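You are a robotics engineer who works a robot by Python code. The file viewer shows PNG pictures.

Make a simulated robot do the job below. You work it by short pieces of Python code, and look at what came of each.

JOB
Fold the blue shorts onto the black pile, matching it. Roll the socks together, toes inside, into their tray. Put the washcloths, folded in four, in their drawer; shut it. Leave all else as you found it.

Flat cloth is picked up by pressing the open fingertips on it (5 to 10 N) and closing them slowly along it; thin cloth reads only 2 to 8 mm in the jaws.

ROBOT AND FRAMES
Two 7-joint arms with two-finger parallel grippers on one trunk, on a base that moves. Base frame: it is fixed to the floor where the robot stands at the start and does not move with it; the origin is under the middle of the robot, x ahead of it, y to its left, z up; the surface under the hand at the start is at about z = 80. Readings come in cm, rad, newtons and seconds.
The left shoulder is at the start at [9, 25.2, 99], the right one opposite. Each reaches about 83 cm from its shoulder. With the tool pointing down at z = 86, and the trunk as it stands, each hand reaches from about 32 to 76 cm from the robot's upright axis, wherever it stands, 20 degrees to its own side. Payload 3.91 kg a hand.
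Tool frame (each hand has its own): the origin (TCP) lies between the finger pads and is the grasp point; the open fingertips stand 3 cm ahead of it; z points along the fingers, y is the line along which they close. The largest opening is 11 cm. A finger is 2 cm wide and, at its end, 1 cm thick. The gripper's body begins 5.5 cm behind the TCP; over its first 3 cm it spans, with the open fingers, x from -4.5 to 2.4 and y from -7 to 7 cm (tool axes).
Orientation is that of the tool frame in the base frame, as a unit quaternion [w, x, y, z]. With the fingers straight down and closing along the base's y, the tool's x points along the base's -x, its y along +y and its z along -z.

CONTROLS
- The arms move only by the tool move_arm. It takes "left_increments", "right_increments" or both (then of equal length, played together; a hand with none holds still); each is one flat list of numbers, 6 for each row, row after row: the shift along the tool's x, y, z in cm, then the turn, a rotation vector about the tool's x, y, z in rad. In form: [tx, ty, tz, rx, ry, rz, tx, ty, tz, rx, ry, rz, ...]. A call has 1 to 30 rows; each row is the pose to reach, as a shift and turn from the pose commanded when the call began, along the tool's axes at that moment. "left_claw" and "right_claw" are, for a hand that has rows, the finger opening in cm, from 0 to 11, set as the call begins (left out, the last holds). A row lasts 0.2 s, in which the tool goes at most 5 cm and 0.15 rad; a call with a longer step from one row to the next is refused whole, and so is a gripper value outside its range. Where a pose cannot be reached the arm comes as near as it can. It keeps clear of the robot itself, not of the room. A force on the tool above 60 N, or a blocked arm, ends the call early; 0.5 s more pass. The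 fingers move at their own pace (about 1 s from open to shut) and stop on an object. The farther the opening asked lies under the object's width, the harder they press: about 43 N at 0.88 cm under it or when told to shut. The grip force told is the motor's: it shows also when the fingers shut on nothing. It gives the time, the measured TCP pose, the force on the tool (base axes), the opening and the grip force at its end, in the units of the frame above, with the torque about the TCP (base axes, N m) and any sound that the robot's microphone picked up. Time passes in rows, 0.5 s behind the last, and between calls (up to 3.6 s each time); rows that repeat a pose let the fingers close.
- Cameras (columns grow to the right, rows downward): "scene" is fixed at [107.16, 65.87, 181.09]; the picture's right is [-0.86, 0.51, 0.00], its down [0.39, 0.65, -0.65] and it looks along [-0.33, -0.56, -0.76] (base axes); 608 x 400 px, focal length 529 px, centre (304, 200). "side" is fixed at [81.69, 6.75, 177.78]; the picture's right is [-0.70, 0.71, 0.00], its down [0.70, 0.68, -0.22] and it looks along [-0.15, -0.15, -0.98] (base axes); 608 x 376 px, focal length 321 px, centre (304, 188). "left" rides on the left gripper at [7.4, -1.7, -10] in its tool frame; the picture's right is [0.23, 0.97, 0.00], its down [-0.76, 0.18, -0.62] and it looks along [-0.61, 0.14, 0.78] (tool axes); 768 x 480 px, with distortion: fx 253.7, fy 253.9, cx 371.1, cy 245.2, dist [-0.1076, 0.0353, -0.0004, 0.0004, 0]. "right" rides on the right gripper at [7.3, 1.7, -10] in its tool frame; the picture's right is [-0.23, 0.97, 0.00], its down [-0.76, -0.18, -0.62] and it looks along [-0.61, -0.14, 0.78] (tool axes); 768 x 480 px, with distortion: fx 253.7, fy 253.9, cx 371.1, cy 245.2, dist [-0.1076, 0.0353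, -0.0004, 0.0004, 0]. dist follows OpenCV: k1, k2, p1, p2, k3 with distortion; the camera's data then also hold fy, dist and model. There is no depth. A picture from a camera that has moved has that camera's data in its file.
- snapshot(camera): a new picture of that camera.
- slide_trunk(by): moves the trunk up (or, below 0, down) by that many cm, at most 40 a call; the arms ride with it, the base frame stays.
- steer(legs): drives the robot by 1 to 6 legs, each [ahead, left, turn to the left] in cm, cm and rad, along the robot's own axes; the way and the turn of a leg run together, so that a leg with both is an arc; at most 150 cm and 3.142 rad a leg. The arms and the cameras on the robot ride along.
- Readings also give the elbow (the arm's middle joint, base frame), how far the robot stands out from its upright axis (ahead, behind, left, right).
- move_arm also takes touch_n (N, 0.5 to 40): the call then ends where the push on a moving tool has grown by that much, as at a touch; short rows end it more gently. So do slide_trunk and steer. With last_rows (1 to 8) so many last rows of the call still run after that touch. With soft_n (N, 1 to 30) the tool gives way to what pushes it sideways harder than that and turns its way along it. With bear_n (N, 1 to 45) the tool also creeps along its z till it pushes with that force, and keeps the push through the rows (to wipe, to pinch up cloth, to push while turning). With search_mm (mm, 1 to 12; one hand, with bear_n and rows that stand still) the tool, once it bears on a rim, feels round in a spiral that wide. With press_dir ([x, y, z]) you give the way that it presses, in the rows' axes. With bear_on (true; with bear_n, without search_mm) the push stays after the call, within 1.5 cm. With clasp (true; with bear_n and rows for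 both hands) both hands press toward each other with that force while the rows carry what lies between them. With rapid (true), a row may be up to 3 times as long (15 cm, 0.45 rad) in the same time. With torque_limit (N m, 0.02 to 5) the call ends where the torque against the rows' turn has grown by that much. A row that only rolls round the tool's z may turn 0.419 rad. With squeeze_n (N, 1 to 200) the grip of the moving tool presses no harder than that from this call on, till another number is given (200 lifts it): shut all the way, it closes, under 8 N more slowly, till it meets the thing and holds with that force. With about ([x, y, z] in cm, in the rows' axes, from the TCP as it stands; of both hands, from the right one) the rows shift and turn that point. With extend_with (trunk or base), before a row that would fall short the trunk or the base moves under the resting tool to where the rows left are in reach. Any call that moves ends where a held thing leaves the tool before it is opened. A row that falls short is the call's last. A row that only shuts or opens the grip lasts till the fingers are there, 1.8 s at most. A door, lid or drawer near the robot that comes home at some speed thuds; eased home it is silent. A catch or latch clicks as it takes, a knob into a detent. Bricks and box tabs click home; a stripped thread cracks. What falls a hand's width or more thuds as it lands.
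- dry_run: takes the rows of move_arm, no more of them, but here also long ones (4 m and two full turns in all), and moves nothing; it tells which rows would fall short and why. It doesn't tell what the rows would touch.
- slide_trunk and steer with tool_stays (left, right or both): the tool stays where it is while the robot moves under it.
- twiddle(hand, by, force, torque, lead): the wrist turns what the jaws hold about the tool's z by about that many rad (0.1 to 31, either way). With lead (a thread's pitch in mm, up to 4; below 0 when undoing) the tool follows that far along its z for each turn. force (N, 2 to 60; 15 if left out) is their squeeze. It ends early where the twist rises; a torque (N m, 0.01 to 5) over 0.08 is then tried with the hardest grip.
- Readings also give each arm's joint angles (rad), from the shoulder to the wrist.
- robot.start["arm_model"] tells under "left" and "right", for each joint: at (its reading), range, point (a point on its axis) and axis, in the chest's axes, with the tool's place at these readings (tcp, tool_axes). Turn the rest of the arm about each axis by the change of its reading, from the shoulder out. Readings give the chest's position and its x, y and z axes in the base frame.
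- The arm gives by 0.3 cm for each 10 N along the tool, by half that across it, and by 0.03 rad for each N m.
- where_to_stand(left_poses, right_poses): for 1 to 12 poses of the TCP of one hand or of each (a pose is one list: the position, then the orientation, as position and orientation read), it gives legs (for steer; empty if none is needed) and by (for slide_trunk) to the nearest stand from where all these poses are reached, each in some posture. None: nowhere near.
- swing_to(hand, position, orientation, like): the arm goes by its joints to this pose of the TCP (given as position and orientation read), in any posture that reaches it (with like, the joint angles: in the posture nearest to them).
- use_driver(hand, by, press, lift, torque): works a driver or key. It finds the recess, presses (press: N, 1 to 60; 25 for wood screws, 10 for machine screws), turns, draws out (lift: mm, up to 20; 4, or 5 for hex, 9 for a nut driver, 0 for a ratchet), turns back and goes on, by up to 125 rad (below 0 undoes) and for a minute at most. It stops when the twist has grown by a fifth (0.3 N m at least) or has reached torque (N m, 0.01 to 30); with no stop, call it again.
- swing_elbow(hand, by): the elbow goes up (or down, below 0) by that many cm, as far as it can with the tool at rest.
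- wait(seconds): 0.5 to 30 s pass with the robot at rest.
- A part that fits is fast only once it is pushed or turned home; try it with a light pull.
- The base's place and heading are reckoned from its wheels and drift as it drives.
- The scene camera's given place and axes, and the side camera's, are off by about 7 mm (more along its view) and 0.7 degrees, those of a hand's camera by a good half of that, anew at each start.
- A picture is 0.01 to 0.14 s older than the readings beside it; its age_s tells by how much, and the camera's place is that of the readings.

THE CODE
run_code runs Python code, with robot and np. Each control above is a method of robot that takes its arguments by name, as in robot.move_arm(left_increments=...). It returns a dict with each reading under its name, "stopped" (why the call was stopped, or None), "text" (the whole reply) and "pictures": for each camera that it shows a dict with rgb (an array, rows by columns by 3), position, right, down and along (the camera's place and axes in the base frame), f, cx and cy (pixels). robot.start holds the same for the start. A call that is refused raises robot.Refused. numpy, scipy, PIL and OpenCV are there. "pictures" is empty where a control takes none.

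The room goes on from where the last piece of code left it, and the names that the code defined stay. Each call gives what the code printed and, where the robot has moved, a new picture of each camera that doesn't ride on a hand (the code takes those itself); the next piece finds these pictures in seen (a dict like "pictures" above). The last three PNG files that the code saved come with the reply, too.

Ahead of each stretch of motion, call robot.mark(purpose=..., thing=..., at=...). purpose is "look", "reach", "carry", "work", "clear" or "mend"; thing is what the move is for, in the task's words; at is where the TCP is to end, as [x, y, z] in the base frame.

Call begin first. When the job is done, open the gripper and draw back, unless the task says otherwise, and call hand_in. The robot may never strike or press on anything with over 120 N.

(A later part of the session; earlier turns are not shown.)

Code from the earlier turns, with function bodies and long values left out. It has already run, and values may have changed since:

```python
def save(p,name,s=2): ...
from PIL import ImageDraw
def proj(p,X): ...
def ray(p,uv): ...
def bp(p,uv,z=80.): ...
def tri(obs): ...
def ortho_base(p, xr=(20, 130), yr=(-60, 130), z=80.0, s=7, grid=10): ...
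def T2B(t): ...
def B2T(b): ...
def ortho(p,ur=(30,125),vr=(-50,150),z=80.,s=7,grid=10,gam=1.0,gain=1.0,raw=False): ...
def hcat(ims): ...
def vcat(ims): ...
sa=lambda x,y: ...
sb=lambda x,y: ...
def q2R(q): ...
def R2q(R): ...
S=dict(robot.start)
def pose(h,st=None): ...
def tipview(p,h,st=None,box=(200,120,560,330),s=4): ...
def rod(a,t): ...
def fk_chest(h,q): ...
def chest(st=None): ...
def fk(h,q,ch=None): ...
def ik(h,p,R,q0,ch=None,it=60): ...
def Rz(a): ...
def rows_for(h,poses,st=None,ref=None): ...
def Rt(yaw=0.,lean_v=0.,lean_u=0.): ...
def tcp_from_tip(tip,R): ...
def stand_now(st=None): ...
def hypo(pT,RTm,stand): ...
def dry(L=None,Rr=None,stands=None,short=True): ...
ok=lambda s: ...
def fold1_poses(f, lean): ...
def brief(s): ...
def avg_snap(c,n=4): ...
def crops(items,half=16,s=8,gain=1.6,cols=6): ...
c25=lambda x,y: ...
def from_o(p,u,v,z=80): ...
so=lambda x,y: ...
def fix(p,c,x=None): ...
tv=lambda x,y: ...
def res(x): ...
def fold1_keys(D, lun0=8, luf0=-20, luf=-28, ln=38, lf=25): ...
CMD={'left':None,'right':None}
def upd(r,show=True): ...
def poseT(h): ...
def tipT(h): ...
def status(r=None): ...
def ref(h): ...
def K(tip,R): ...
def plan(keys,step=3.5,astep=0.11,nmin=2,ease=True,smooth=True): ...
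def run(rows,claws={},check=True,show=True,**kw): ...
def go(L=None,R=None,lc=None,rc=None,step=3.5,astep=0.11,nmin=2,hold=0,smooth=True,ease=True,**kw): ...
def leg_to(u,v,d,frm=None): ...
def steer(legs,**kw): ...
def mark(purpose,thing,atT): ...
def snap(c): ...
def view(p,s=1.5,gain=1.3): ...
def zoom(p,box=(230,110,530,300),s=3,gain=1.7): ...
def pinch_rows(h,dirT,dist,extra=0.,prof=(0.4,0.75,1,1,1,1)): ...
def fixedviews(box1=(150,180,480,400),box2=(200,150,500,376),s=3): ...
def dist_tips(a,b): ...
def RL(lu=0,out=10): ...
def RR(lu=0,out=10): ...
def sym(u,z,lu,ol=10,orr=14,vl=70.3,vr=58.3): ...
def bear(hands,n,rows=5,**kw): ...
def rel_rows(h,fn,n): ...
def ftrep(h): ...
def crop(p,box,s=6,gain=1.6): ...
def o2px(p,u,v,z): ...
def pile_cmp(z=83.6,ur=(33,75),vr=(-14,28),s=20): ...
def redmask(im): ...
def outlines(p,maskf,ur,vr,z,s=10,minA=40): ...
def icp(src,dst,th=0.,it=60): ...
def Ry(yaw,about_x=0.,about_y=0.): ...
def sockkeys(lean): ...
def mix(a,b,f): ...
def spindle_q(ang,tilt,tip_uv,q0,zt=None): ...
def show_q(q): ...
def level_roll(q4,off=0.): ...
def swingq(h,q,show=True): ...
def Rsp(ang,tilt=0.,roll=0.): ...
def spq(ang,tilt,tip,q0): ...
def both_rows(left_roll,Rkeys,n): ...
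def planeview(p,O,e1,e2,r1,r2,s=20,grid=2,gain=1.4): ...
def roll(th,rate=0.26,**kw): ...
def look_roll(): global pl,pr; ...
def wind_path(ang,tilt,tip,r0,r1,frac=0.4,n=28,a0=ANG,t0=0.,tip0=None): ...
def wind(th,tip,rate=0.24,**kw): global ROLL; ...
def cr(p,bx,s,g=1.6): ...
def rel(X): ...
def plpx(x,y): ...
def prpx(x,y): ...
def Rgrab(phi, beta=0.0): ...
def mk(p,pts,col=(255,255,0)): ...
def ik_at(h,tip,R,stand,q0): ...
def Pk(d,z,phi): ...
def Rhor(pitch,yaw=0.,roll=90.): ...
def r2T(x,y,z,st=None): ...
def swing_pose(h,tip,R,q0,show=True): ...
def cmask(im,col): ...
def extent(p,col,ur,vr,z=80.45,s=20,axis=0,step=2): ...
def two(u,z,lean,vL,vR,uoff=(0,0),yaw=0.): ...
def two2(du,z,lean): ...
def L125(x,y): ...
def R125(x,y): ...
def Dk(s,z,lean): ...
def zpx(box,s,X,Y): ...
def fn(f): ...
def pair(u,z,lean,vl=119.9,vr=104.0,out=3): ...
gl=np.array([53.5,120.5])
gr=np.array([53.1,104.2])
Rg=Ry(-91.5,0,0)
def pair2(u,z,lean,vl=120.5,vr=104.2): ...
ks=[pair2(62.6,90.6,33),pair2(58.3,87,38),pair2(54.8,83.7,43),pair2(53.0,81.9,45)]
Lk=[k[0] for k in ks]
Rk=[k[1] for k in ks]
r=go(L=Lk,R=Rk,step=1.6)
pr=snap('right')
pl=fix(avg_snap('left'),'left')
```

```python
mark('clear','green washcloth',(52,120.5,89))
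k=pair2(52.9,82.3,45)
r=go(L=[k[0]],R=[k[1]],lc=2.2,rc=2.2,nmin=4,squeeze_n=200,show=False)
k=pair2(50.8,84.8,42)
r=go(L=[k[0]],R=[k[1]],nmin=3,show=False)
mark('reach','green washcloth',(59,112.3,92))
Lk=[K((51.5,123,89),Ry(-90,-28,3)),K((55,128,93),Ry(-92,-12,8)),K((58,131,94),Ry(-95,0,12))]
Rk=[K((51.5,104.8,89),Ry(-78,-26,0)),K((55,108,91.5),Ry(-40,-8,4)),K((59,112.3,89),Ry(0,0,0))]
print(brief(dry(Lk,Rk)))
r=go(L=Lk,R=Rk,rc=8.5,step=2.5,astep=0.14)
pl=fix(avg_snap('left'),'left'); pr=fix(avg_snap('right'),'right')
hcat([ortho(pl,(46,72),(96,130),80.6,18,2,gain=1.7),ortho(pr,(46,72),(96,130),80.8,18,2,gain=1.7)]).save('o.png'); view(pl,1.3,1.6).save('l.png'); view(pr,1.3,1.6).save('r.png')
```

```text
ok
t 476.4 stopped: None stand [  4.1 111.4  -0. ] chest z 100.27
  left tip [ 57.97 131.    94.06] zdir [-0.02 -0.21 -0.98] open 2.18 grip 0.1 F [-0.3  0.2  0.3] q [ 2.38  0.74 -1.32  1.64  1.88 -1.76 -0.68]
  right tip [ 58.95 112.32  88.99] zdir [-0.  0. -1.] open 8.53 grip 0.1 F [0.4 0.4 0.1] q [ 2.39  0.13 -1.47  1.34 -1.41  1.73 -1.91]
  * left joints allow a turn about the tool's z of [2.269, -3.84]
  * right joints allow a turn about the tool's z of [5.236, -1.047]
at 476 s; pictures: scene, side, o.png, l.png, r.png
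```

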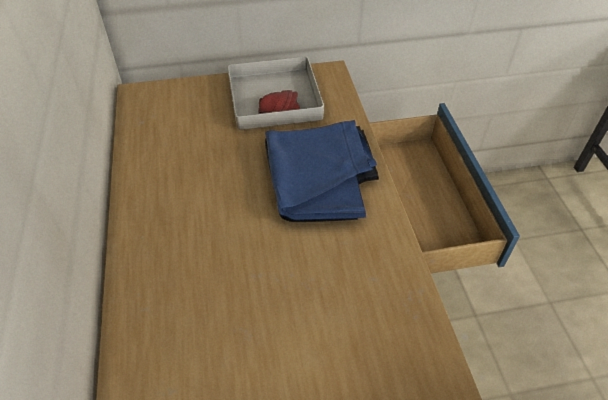

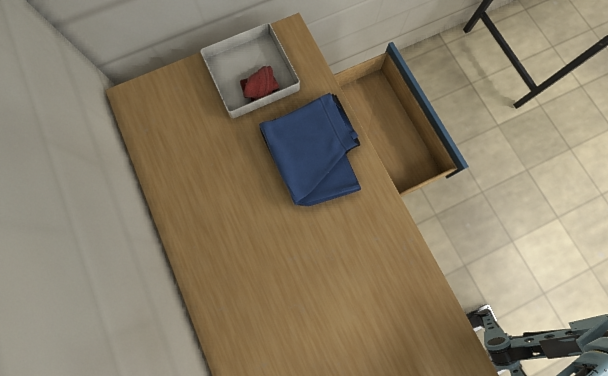

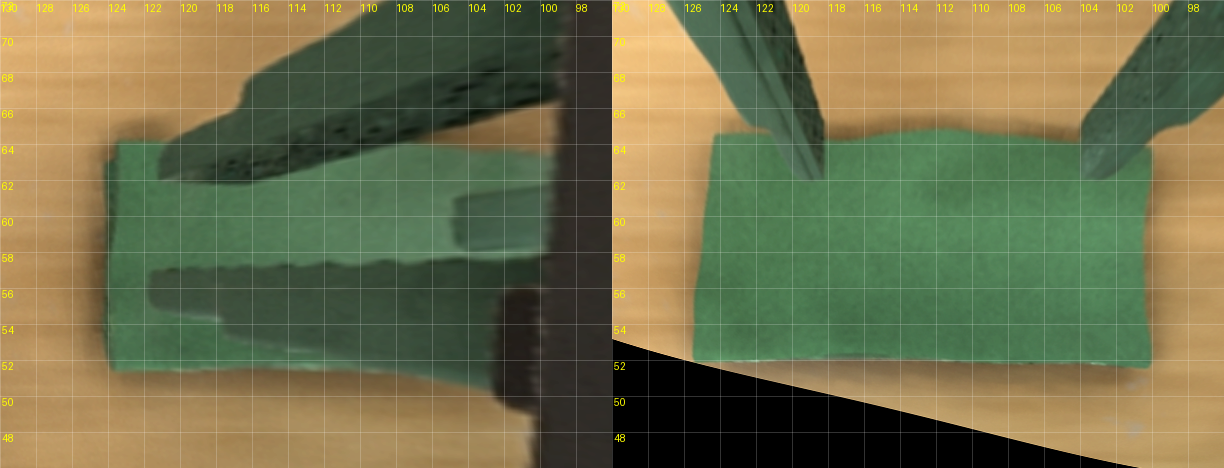

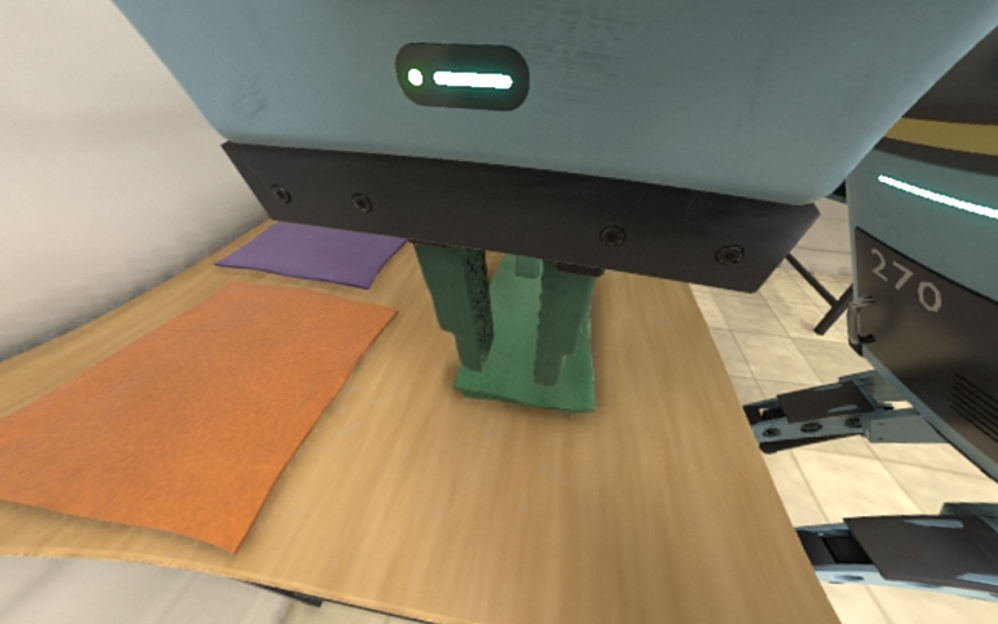

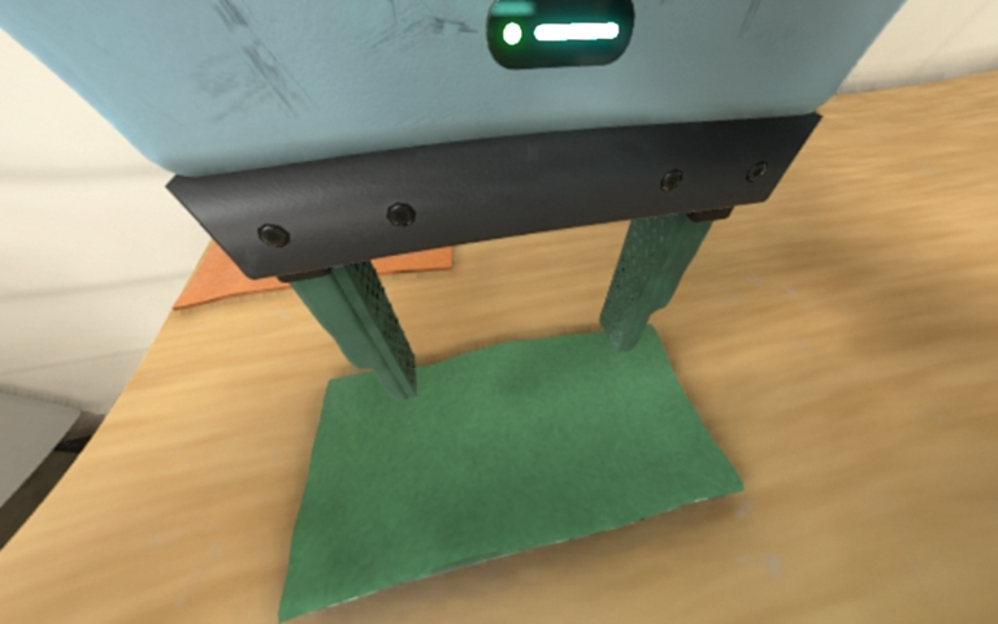

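```python
gc=np.array([58.2,112.55]); Rg=Ry(-1.5,0,0)
mark('work','green washcloth',(*gc,83.7))
r=go(R=[K((*gc,83.5),Rg),K((*gc,81.2),Rg)],step=2.0,show=False)
r=bear(['right'],10,7); ftrep('right')
r=robot.move_arm(right_increments=[0.]*36,right_claw=5.5,bear_n=10,squeeze_n=25); CMD['right']=None; upd(r); ftrep('right')
pl=fix(avg_snap('left'),'left'); pr=fix(avg_snap('right'),'right')
zoom(pl,(290,130,450,300),6,1.9).save('l.png'); view(pr,1.3,1.6).save('r.png')
```

```text
t 479.6 stopped: None stand [  4.1 111.4  -0. ] chest z 100.24
  left tip [ 57.91 130.99  94.07] zdir [-0.01 -0.21 -0.98] open 2.18 grip 0.1 F [-0.4  0.1  0.1] q [ 2.38  0.74 -1.33  1.64  1.87 -1.76 -0.67]
  right tip [ 58.16 112.61  80.71] zdir [ 0.  0. -1.] open 8.55 grip 0.4 F [ 0.5 -1.1 10.4] q [ 2.26  0.16 -1.54  1.44 -1.52  1.61 -1.84]
  * left_mean force [-0.3, 0.19, 0.14]
  * right_mean force [0.19, -0.8, 7.43]
  * right joints allow a turn about the tool's z of [4.887, -1.047]
right tool F [ -0.5  -1.  -10.4] tool M [-0.     0.054  0.   ] y of contact (cm) 0.3
t 482.2 stopped: None stand [  4.1 111.4  -0. ] chest z 100.23
  left tip [ 57.91 131.    94.09] zdir [-0.01 -0.21 -0.98] open 2.18 grip 0.1 F [-0.4 -0.   0.2] q [ 2.38  0.74 -1.33  1.64  1.87 -1.76 -0.67]
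  right tip [ 58.12 112.62  80.71] zdir [ 0.01  0.   -1.  ] open 5.46 grip 1.8 F [ 0.1 -0.7 10. ] q [ 2.26  0.16 -1.54  1.44 -1.52  1.61 -1.83]
  * left_mean force [-0.29, 0.18, 0.17]
  * right_mean force [-0.18, -0.69, 10.03]
  * right joints allow a turn about the tool's z of [4.887, -1.047]
right tool F [ -0.1  -0.7 -10. ] tool M [0.004 0.009 0.01 ] y of contact (cm) 0.18
at 482 s; pictures: scene, side, l.png, r.png
```

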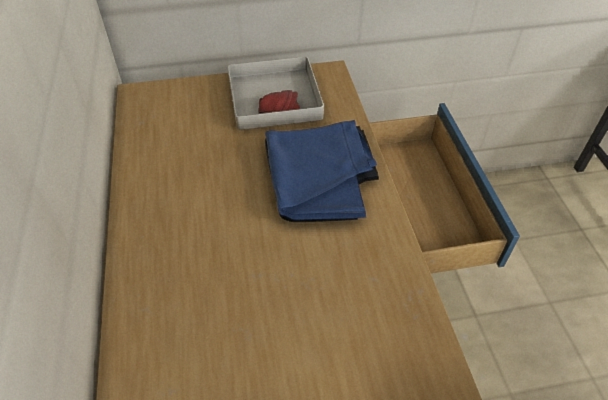

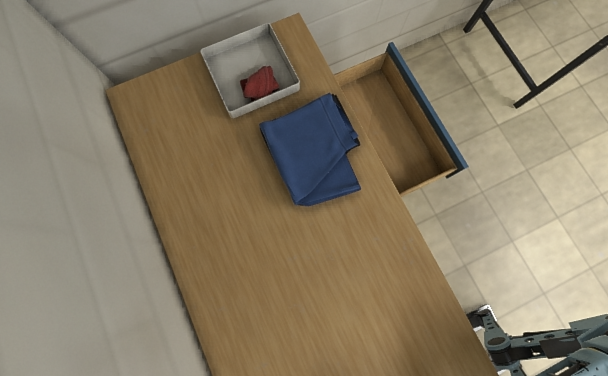

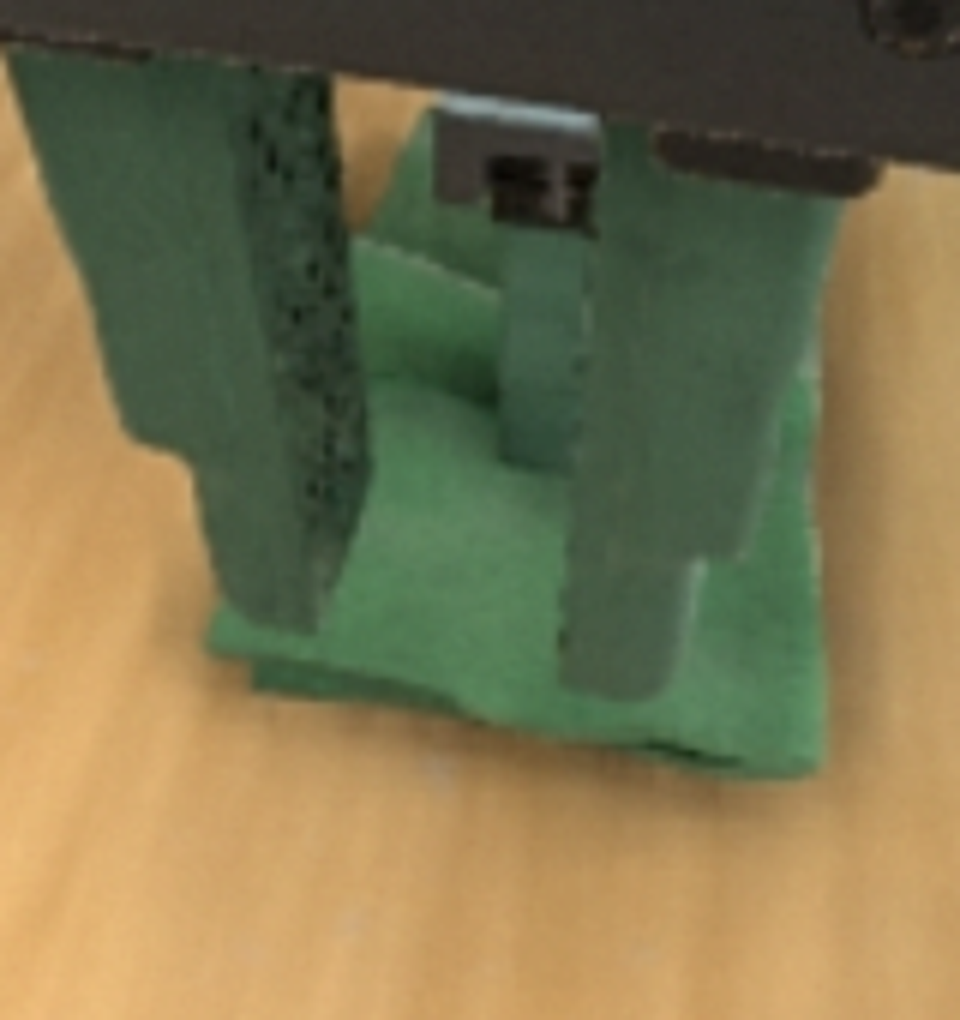

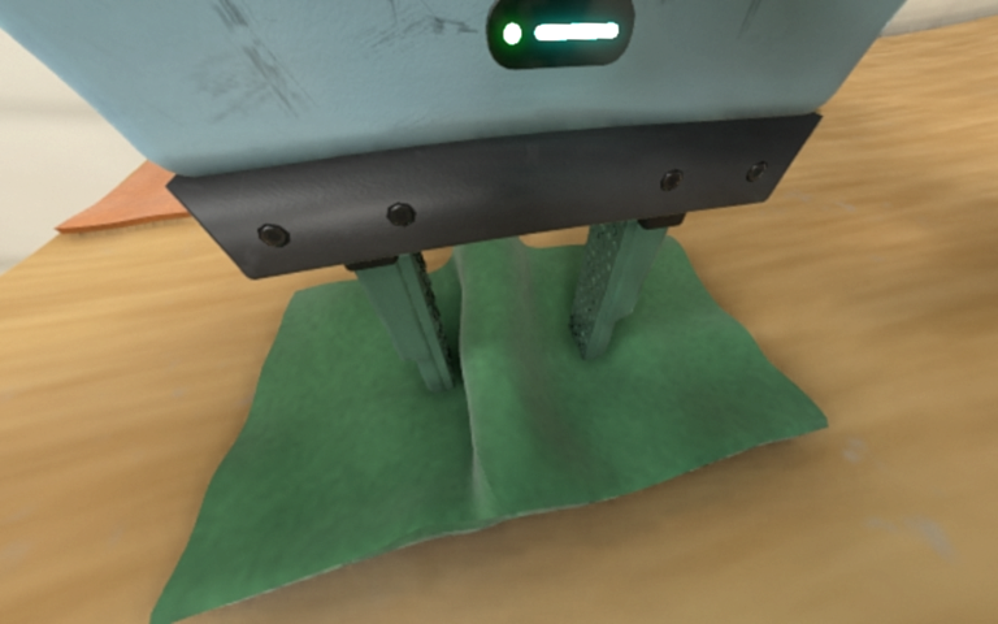

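```python
o1=ortho(pl,(46,72),(96,130),80.6,18,2,gain=1.7)
r=robot.move_arm(right_increments=[0.]*60,right_claw=0.,bear_n=10,squeeze_n=16); CMD['right']=None; upd(r); ftrep('right')
pl=fix(avg_snap('left'),'left'); pr=fix(avg_snap('right'),'right')
zoom(pl,(290,130,450,300),6,1.9).save('l.png'); view(pr,1.3,1.6).save('r.png'); hcat([o1,ortho(pl,(46,72),(96,130),80.6,18,2,gain=1.7)]).save('o.png')
```

```text
t 488.3 stopped: None stand [  4.1 111.4  -0. ] chest z 100.23
  left tip [ 57.9  130.99  94.09] zdir [-0.01 -0.21 -0.98] open 2.18 grip 0.0 F [-0.4  0.1  0.2] q [ 2.38  0.74 -1.33  1.64  1.87 -1.76 -0.67]
  right tip [ 58.12 112.62  80.73] zdir [ 0.    0.01 -1.  ] open 1.31 grip 12.7 F [ 0.5 -0.6 10. ] q [ 2.26  0.16 -1.54  1.44 -1.52  1.61 -1.83]
  * left_mean force [-0.28, 0.18, 0.16]
  * right_mean force [0.06, -0.38, 9.88]
  * right joints allow a turn about the tool's z of [4.887, -1.047]
right tool F [ -0.6  -0.5 -10. ] tool M [ 0.013  0.006 -0.01 ] y of contact (cm) 0.01
at 488 s; pictures: scene, side, l.png, r.png, o.png
```

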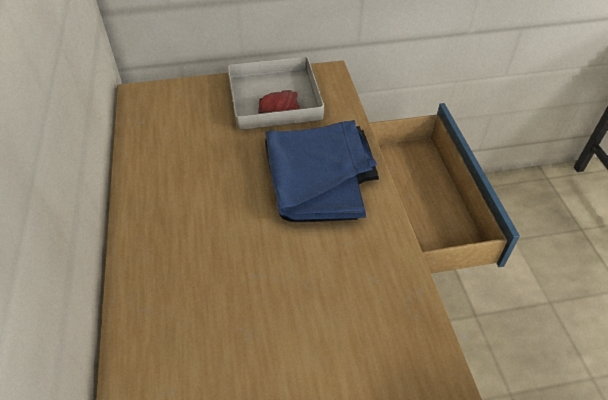

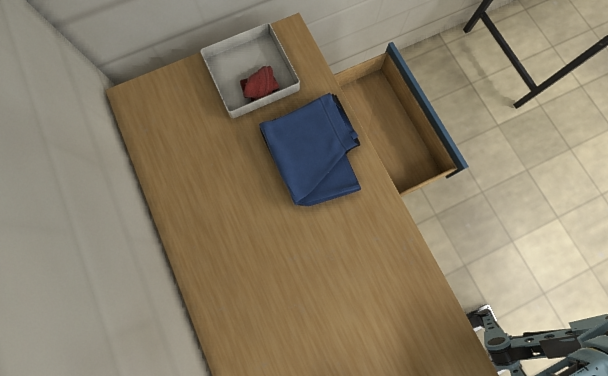

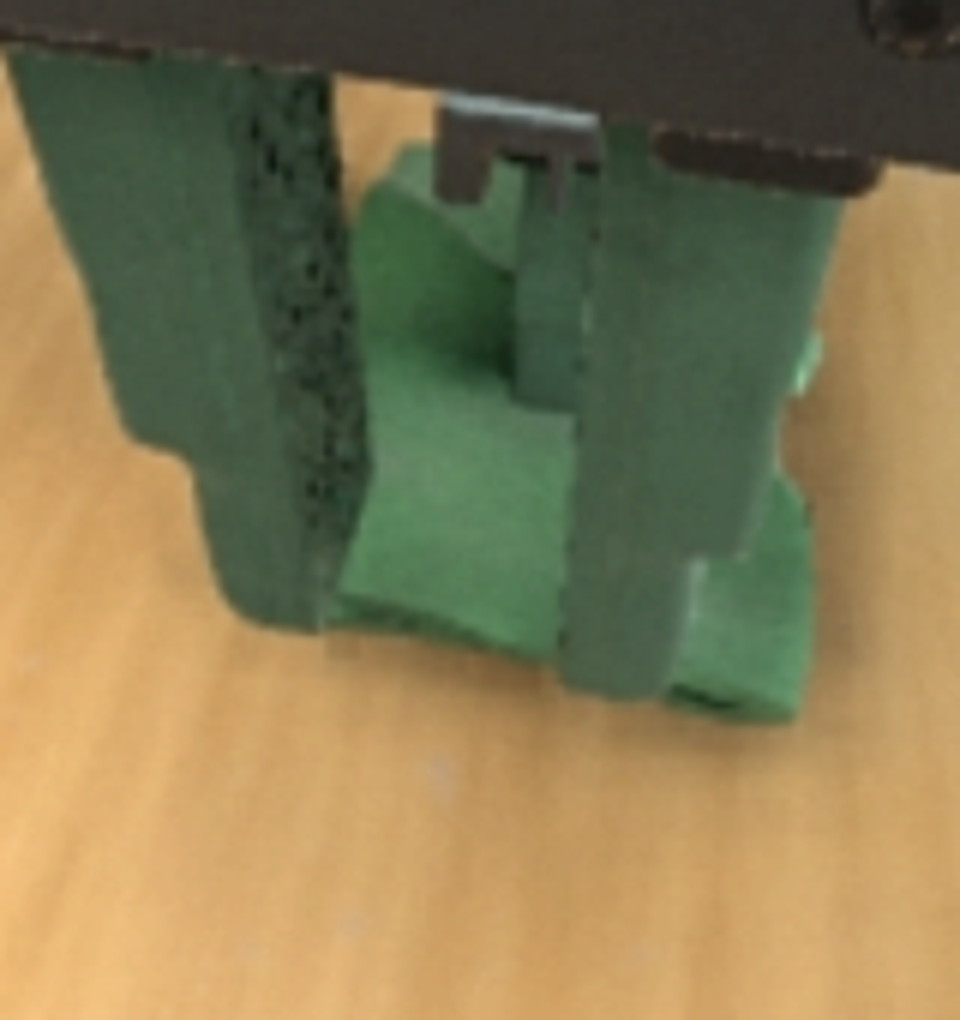

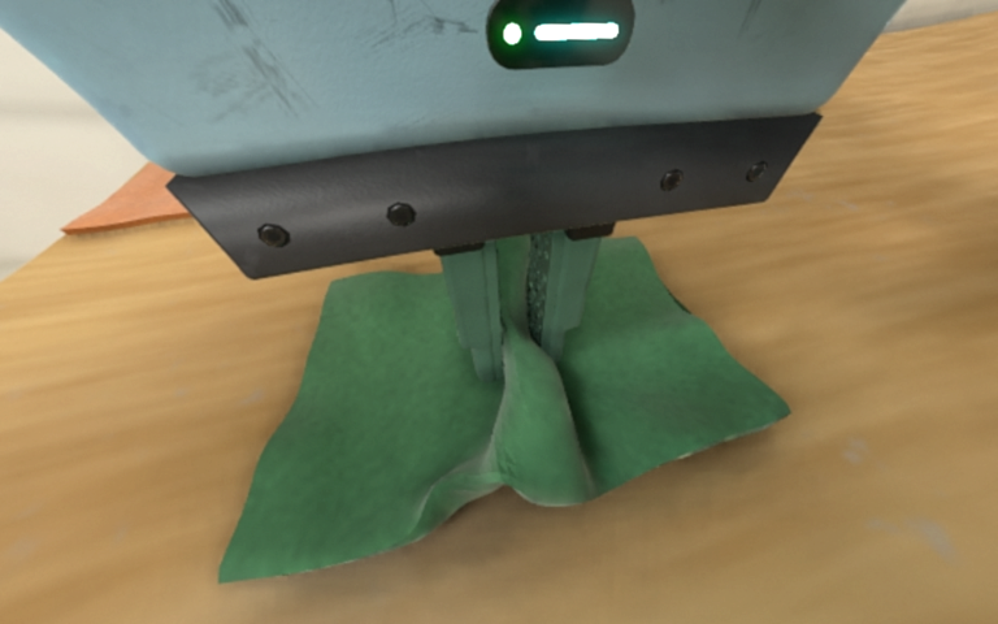

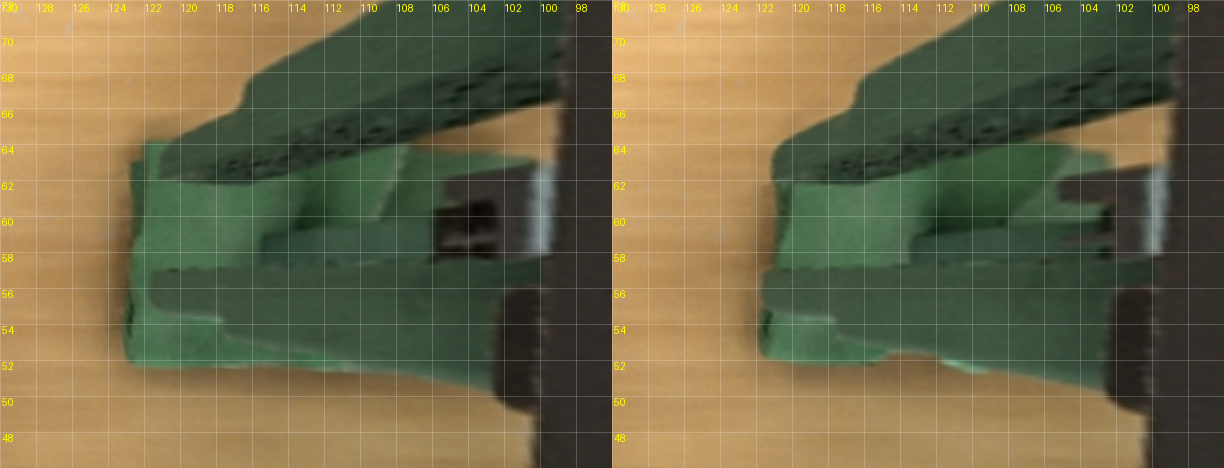

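```python
mark('carry','green washcloth',(57,110,97))
Lk=[K((58,131,94),Ry(-92,0,14)),K((56,131,92),Ry(-80,0,28))]
Rk=[K((58.1,112.5,86),Ry(-1,0,0)),K((57,111,94),Ry(0,0,0))]
r=go(L=Lk,R=Rk,step=1.8)
pl=fix(avg_snap('left'),'left'); pr=fix(avg_snap('right'),'right')
view(pl,1.4,1.7).save('l.png'); zoom(pr,(230,20,530,300),3.3,1.8).save('r.png')
```

```text
t 490.7 stopped: None stand [  4.1 111.4  -0. ] chest z 100.44
  left tip [ 55.96 131.05  92.05] zdir [ 0.08 -0.46 -0.89] open 2.18 grip 0.0 F [-0.1  0.3  0.2] q [ 2.26  0.97 -1.27  1.87  1.92 -1.46 -0.45]
  right tip [ 57.1  111.01  93.51] zdir [-0. -0. -1.] open 1.12 grip 15.1 F [ 0.3 -0.1 -0.5] q [ 2.49  0.17 -1.48  1.39 -1.31  1.76 -1.88]
  * left joints allow a turn about the tool's z of [2.618, -3.491]
  * right joints allow a turn about the tool's z of [5.061, -1.047]
at 492 s; pictures: scene, side, l.png, r.png
```

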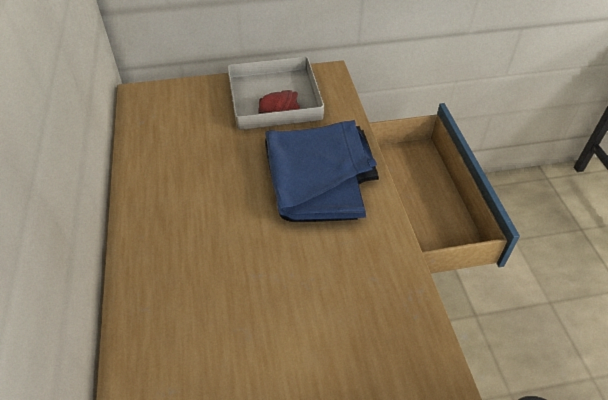

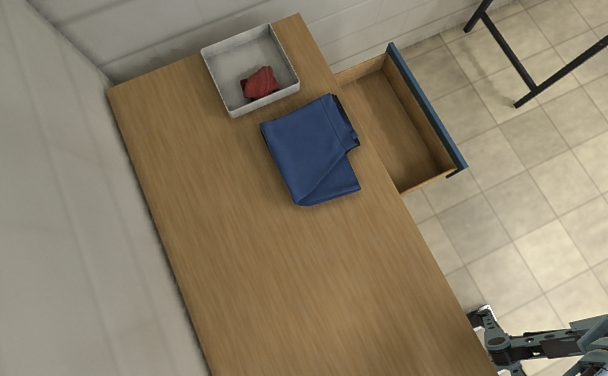

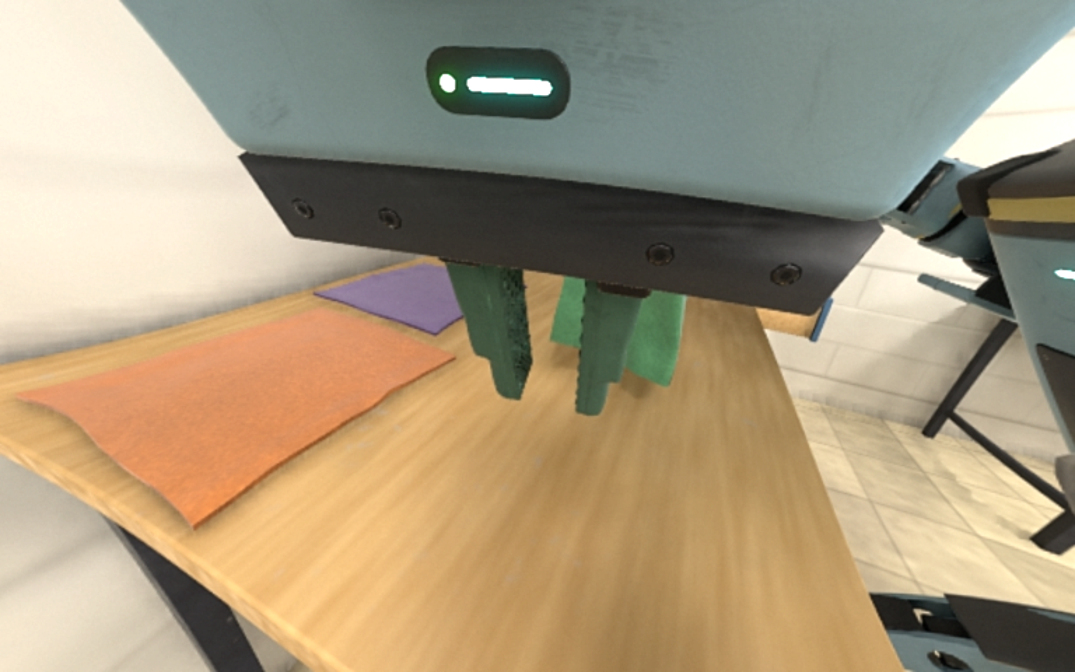

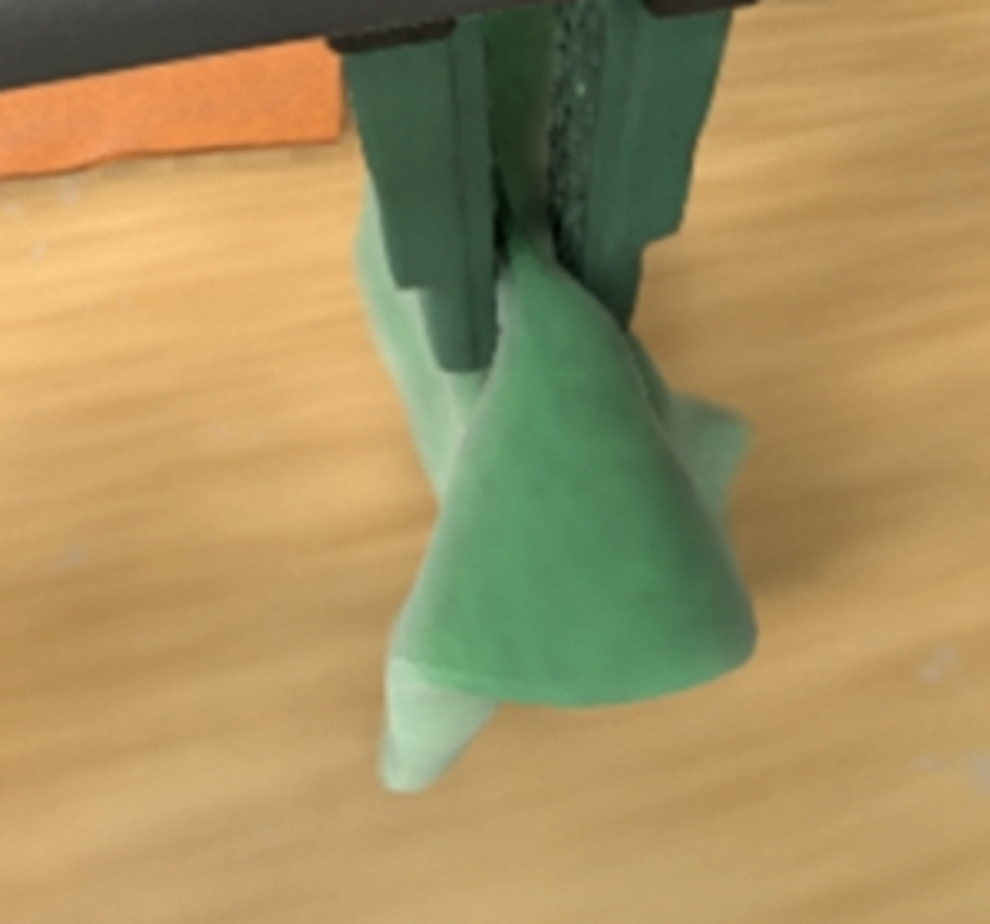

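```python
ps=fix(avg_snap('scene',6),'scene'); pd=fix(avg_snap('side',6),'side')
cr(ps,(360,90,530,280),5,1.5).save('a.png'); cr(pd,(325,35,480,205),6,1.5).save('b.png')
print({k:v for k,v in S.items() if 'stand' in k or 'out' in k})
```

```text
{'stands out': [58.0, 32.0, 59.0, 35.0], "left joints allow a turn about the tool's z of": [2.618, -3.491], "right joints allow a turn about the tool's z of": [5.061, -1.047], 'left hand out of reach, approached as far as the arm can': 'row 13 (row 13: the arm is stretched; short by 0.1 cm and 0.0 rad)'}
at 493 s; pictures: a.png, b.png
```

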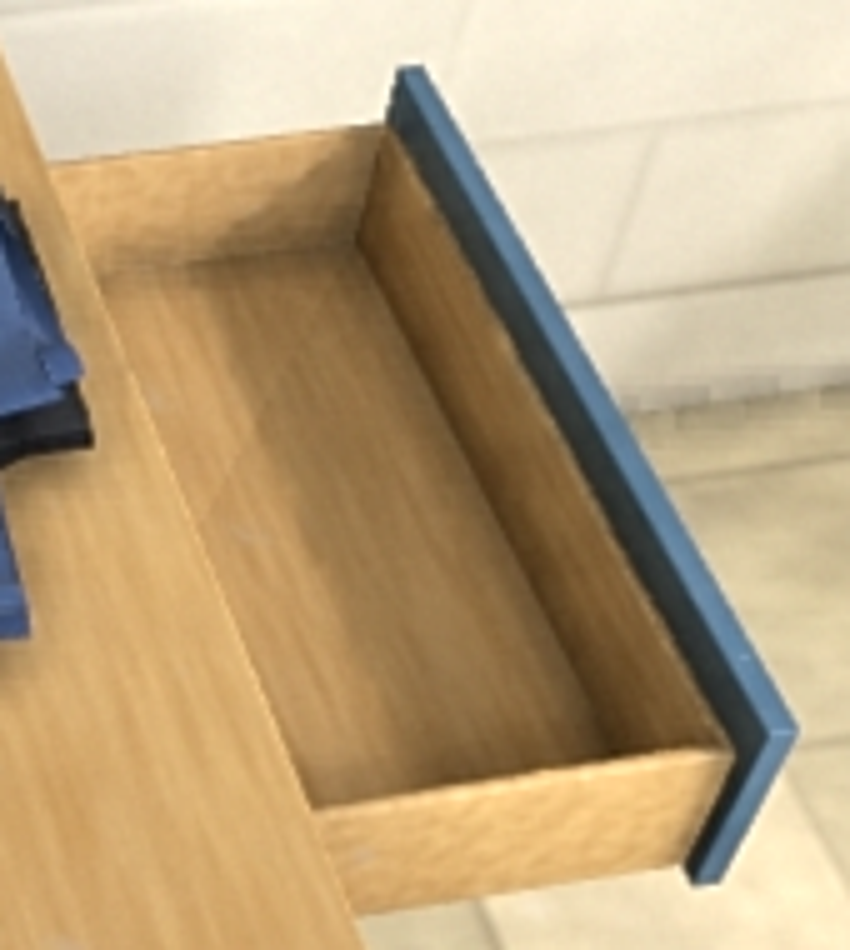

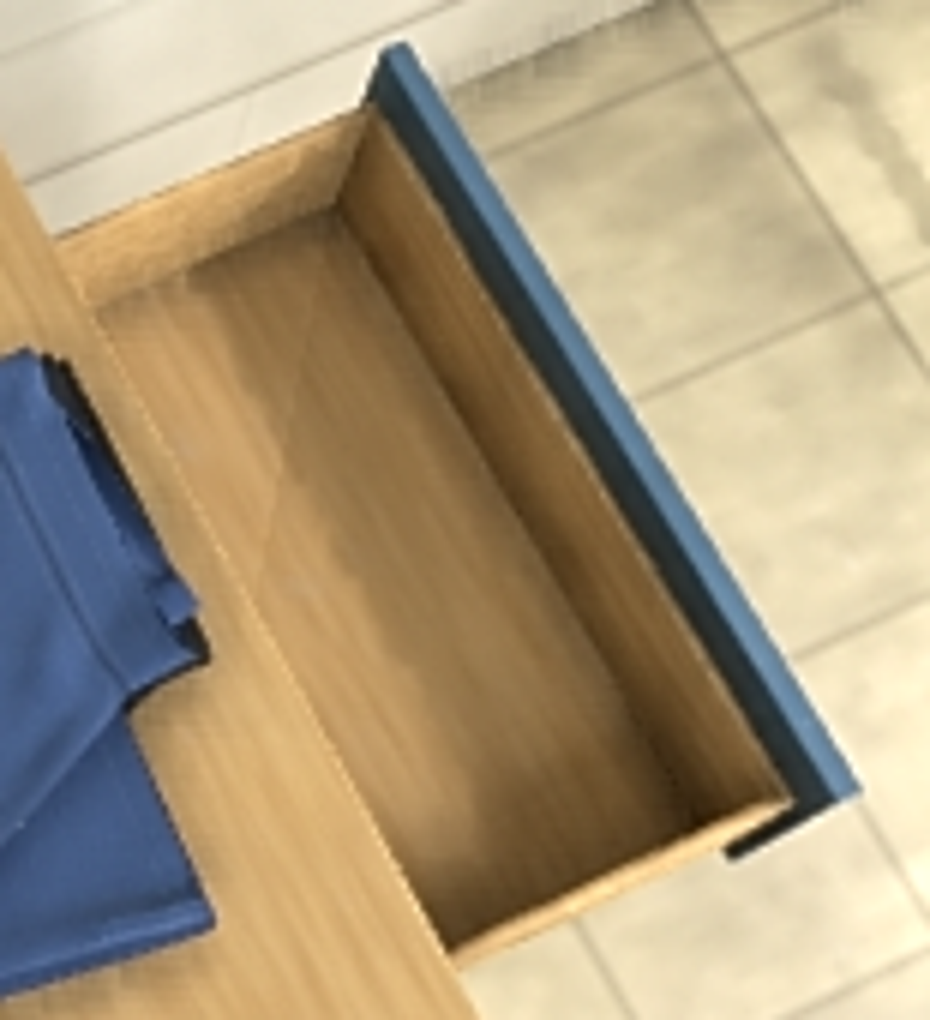

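```python
def cpx(bx,s,X,Y): return (bx[0]+X/s-0.5,bx[1]+Y/s-0.5)
ba,bb=(360,90,530,280),(325,35,480,205)
for nm,a_,b_ in [('floor FR',(357,240),(337,206)),('rim FR',(385,127),(368,107)),('rim FL outer',(733,750),(793,803)),('panel top R in',(399,68),(383,48)),('panel top L in',(770,733),(836,800)),('panel top L out',(798,730),(860,790)),('panel bot L in',(692,882),(728,857))]:
    X,res=tri([(ps,cpx(ba,5,*a_)),(pd,cpx(bb,6,*b_))]); print(nm,B2T(X).round(2),res)
def drape_keys(u,v_free,sgn,zf,ay=0,yaw=0):
    return [K((u,v_free+sgn*s_,zf+z_),Ry(yaw,sgn*l_,ay)) for s_,z_,l_ in [(0,17,10),(0,11,20),(1.5,8.5,25),(4.5,5.5,30),(7.5,3,35),(9.5,1.9,38),(12,5,38),(14,14,25)]]
for nm,h,vf,sg,sts in [('R left slot','right',27.5,-1,[(-25,30,0),(-25,38,0),(-25,45,0)]),('R mid out','right',11.5,-1,[(-25,10,0),(-25,20,0)]),('R right slot in','right',-17.5,1,[(-25,2,0),(-25,10,0),(-25,18,0)]),('L mid out','left',-1.5,1,[(-25,-4,0),(-25,2,0),(-25,8,0)]),('L left slot in','left',27.5,-1,[(-25,-2,0),(-25,5,0),(-25,12,0)])]:
    for st in sts:
        ks=drape_keys(25.5,vf,sg,65)
        print(nm,st,brief(dry(ks if h=='left' else None,ks if h=='right' else None,stands=st)))
```

```text
floor FR [ 13.96 -17.66  65.26] [array([-0.2,  0.1]), array([ 0.2, -0.1])]
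rim FR [ 13.17 -19.1   73.24] [array([-0.3,  0.1]), array([ 0.2, -0.1])]
rim FL outer [13.42 30.3  74.01] [array([-0.5,  0.2]), array([ 0.4, -0.2])]
panel top R in [ 12.46 -20.42  76.72] [array([-0.2,  0.1]), array([ 0.2, -0.1])]
panel top L in [12.69 31.28 76.54] [array([-0.4,  0.2]), array([ 0.3, -0.1])]
panel top L out [11.24 31.36 76.54] [array([-0.3,  0.1]), array([ 0.2, -0.1])]
panel bot L in [12.68 31.07 63.24] [array([-0.3,  0.1]), array([ 0.2, -0.1])]
R left slot (-25, 30, 0) ok
R left slot (-25, 38, 0) ok
R left slot (-25, 45, 0) ok
R mid out (-25, 10, 0) ok
R mid out (-25, 20, 0) ok
R right slot in (-25, 2, 0) ok
R right slot in (-25, 10, 0) ok
R right slot in (-25, 18, 0) ok
L mid out (-25, -4, 0) left  row 1, 2 (row 1: the arm would meet the other arm; short by 2.9 cm and 0.192 rad
L mid out (-25, 2, 0) left  row 1, 2, 3 (row 1: the arm would meet the other arm; short by 8.4 cm and 0.471 rad
L mid out (-25, 8, 0) left  row 1, 2, 3, 4, 5 (row 1: the arm would meet the other arm; short by 13.9 cm and 0.628 rad
L left slot in (-25, -2, 0) left  row 8 (row 8: the arm would meet the other arm; short by 1.0 cm and 0.017 rad
L left slot in (-25, 5, 0) left  row 8 (row 8: the arm would meet the other arm; short by 9.2 cm and 0.227 rad
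L left slot in (-25, 12, 0) left  row 4, 5, 6, 7, 8 (row 4: the arm would meet the other arm; short by 4.4 cm and 0.087 rad
at 493 s; pictures: scene, side
```

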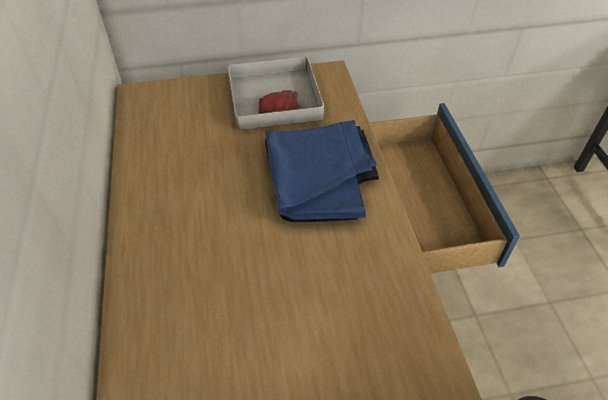

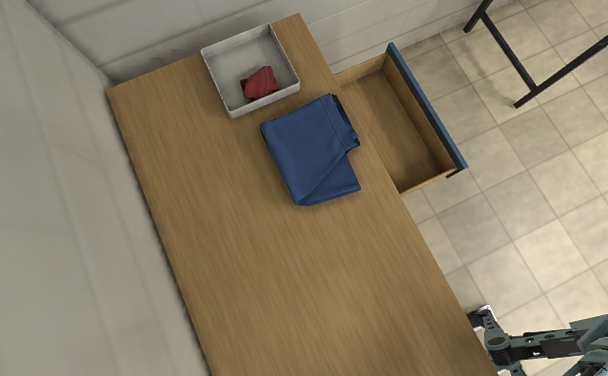

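```python
mark('carry','green washcloth',(25.5,25.5,85))
r=steer([leg_to(-25,36,0)])
r=go(R=[K((26.5,28.5,90),Ry(0,-4,0)),K((25.5,25.3,81),Ry(0,-12,0))],step=2.2)
ps=fix(avg_snap('scene',4),'scene'); pd=fix(avg_snap('side',4),'side'); pr=snap('right')
hcat([cr(ps,(390,150,540,290),4,1.5),cr(pd,(345,90,475,220),4.3,1.5)]).save('a.png'); view(pr,1.3,1.6).save('r.png')
```

```text
t 500.1 stopped: None stand [-24.4  36.5   1.4] chest z 100.44
  left tip [26.82 57.65 92.05] zdir [ 0.09 -0.46 -0.89] open 2.18 grip 0.1 F [-0.1  0.4  0. ] q [ 2.26  0.97 -1.27  1.87  1.92 -1.46 -0.45]
  right tip [28.5  37.69 93.46] zdir [-0. -0. -1.] open 1.12 grip 15.6 F [-0.   0.1 -0.2] q [ 2.49  0.17 -1.48  1.39 -1.31  1.76 -1.88]
t 503.1 stopped: None stand [-24.4  36.5   1.4] chest z 100.43
  left tip [26.8  57.6  92.07] zdir [ 0.09 -0.46 -0.89] open 2.18 grip 0.1 F [-0.3  0.2  0.2] q [ 2.26  0.97 -1.27  1.87  1.92 -1.46 -0.45]
  right tip [25.4  25.27 80.99] zdir [-0.    0.21 -0.98] open 1.09 grip 13.2 F [ 0.6  0.5 -0.2] q [ 2.22  0.72 -1.49  1.93 -1.46  1.46 -1.9 ]
  * right joints allow a turn about the tool's z of [4.887, -1.047]
at 504 s; pictures: scene, side, a.png, r.png
```

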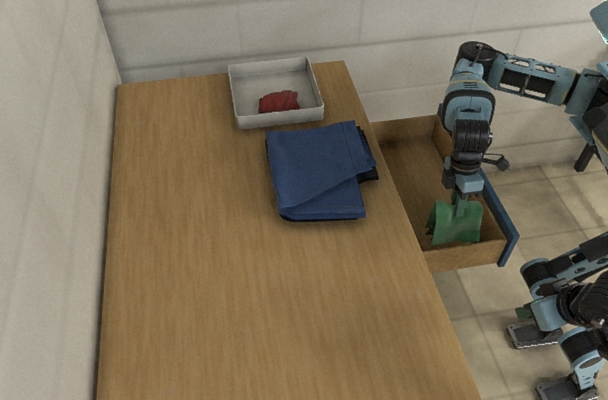

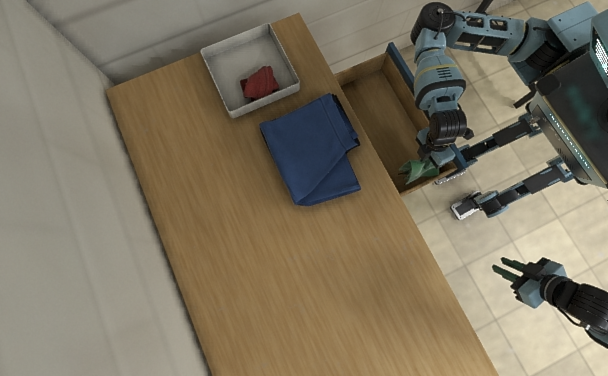

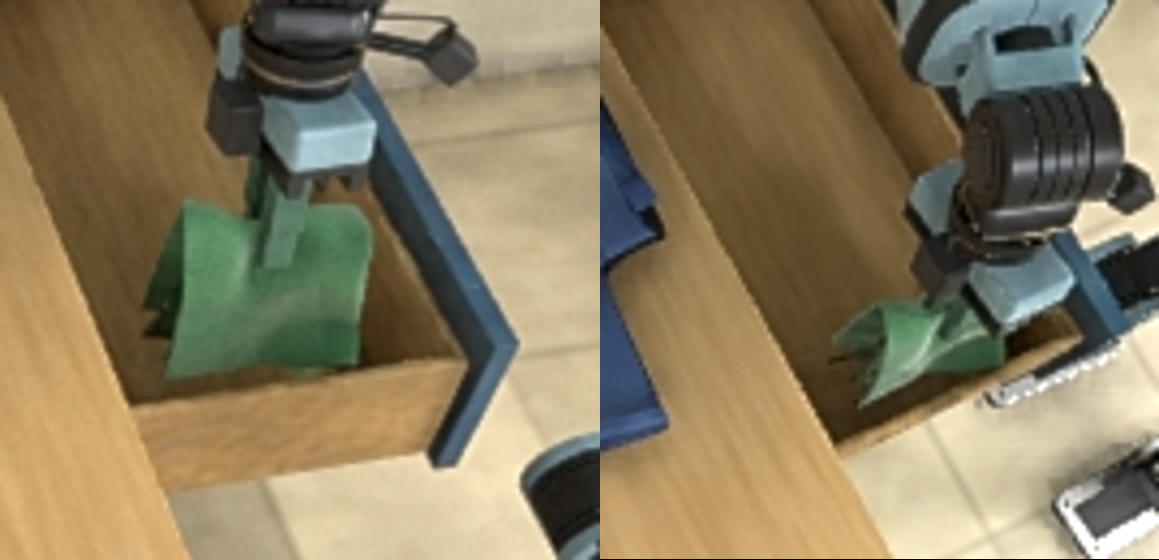

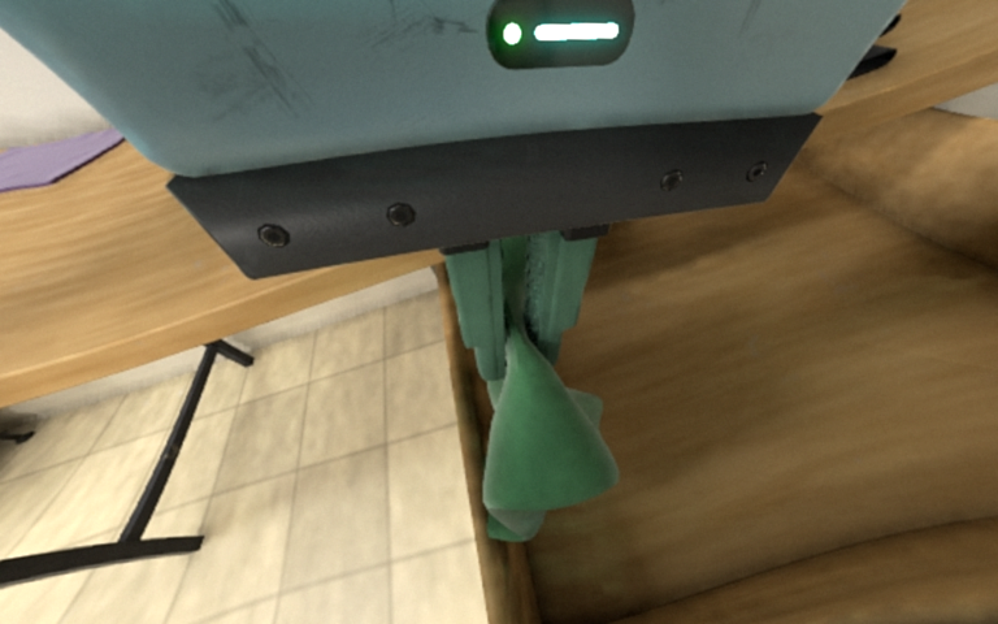

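```python
def fingerpts(h):
    p,R=pose(h); o=S[h+'_opening']/2
    return [p+R@np.array([a,sg*(o+1.0),3.0]) for sg in (1,-1) for a in (1,-1)]+[p+R@np.array([7.3,1.7 if h=='right' else -1.7,-10])]+[p+R@np.array([a,b,-5.5]) for a in (2.4,-2.4) for b in (7,-7)]
def overlay(p,bx,s,pts,g=1.5):
    I=cr(p,bx,s,g); D=ImageDraw.Draw(I)
    for X in pts:
        uv=proj(p,np.array(X)); x,y=(uv[0]+0.5-bx[0])*s,(uv[1]+0.5-bx[1])*s; D.ellipse([x-3,y-3,x+3,y+3],outline=(255,0,0))
    return I
pts=fingerpts('right')
overlay(ps,(410,145,520,260),9,pts).save('a.png'); overlay(pd,(385,110,480,200),10,pts).save('b.png')
ortho(pr,(8,42),(5,40),73.6,24,2,gain=1.8).save('o.png')
```

```text
at 504 s; pictures: a.png, b.png, o.png
```

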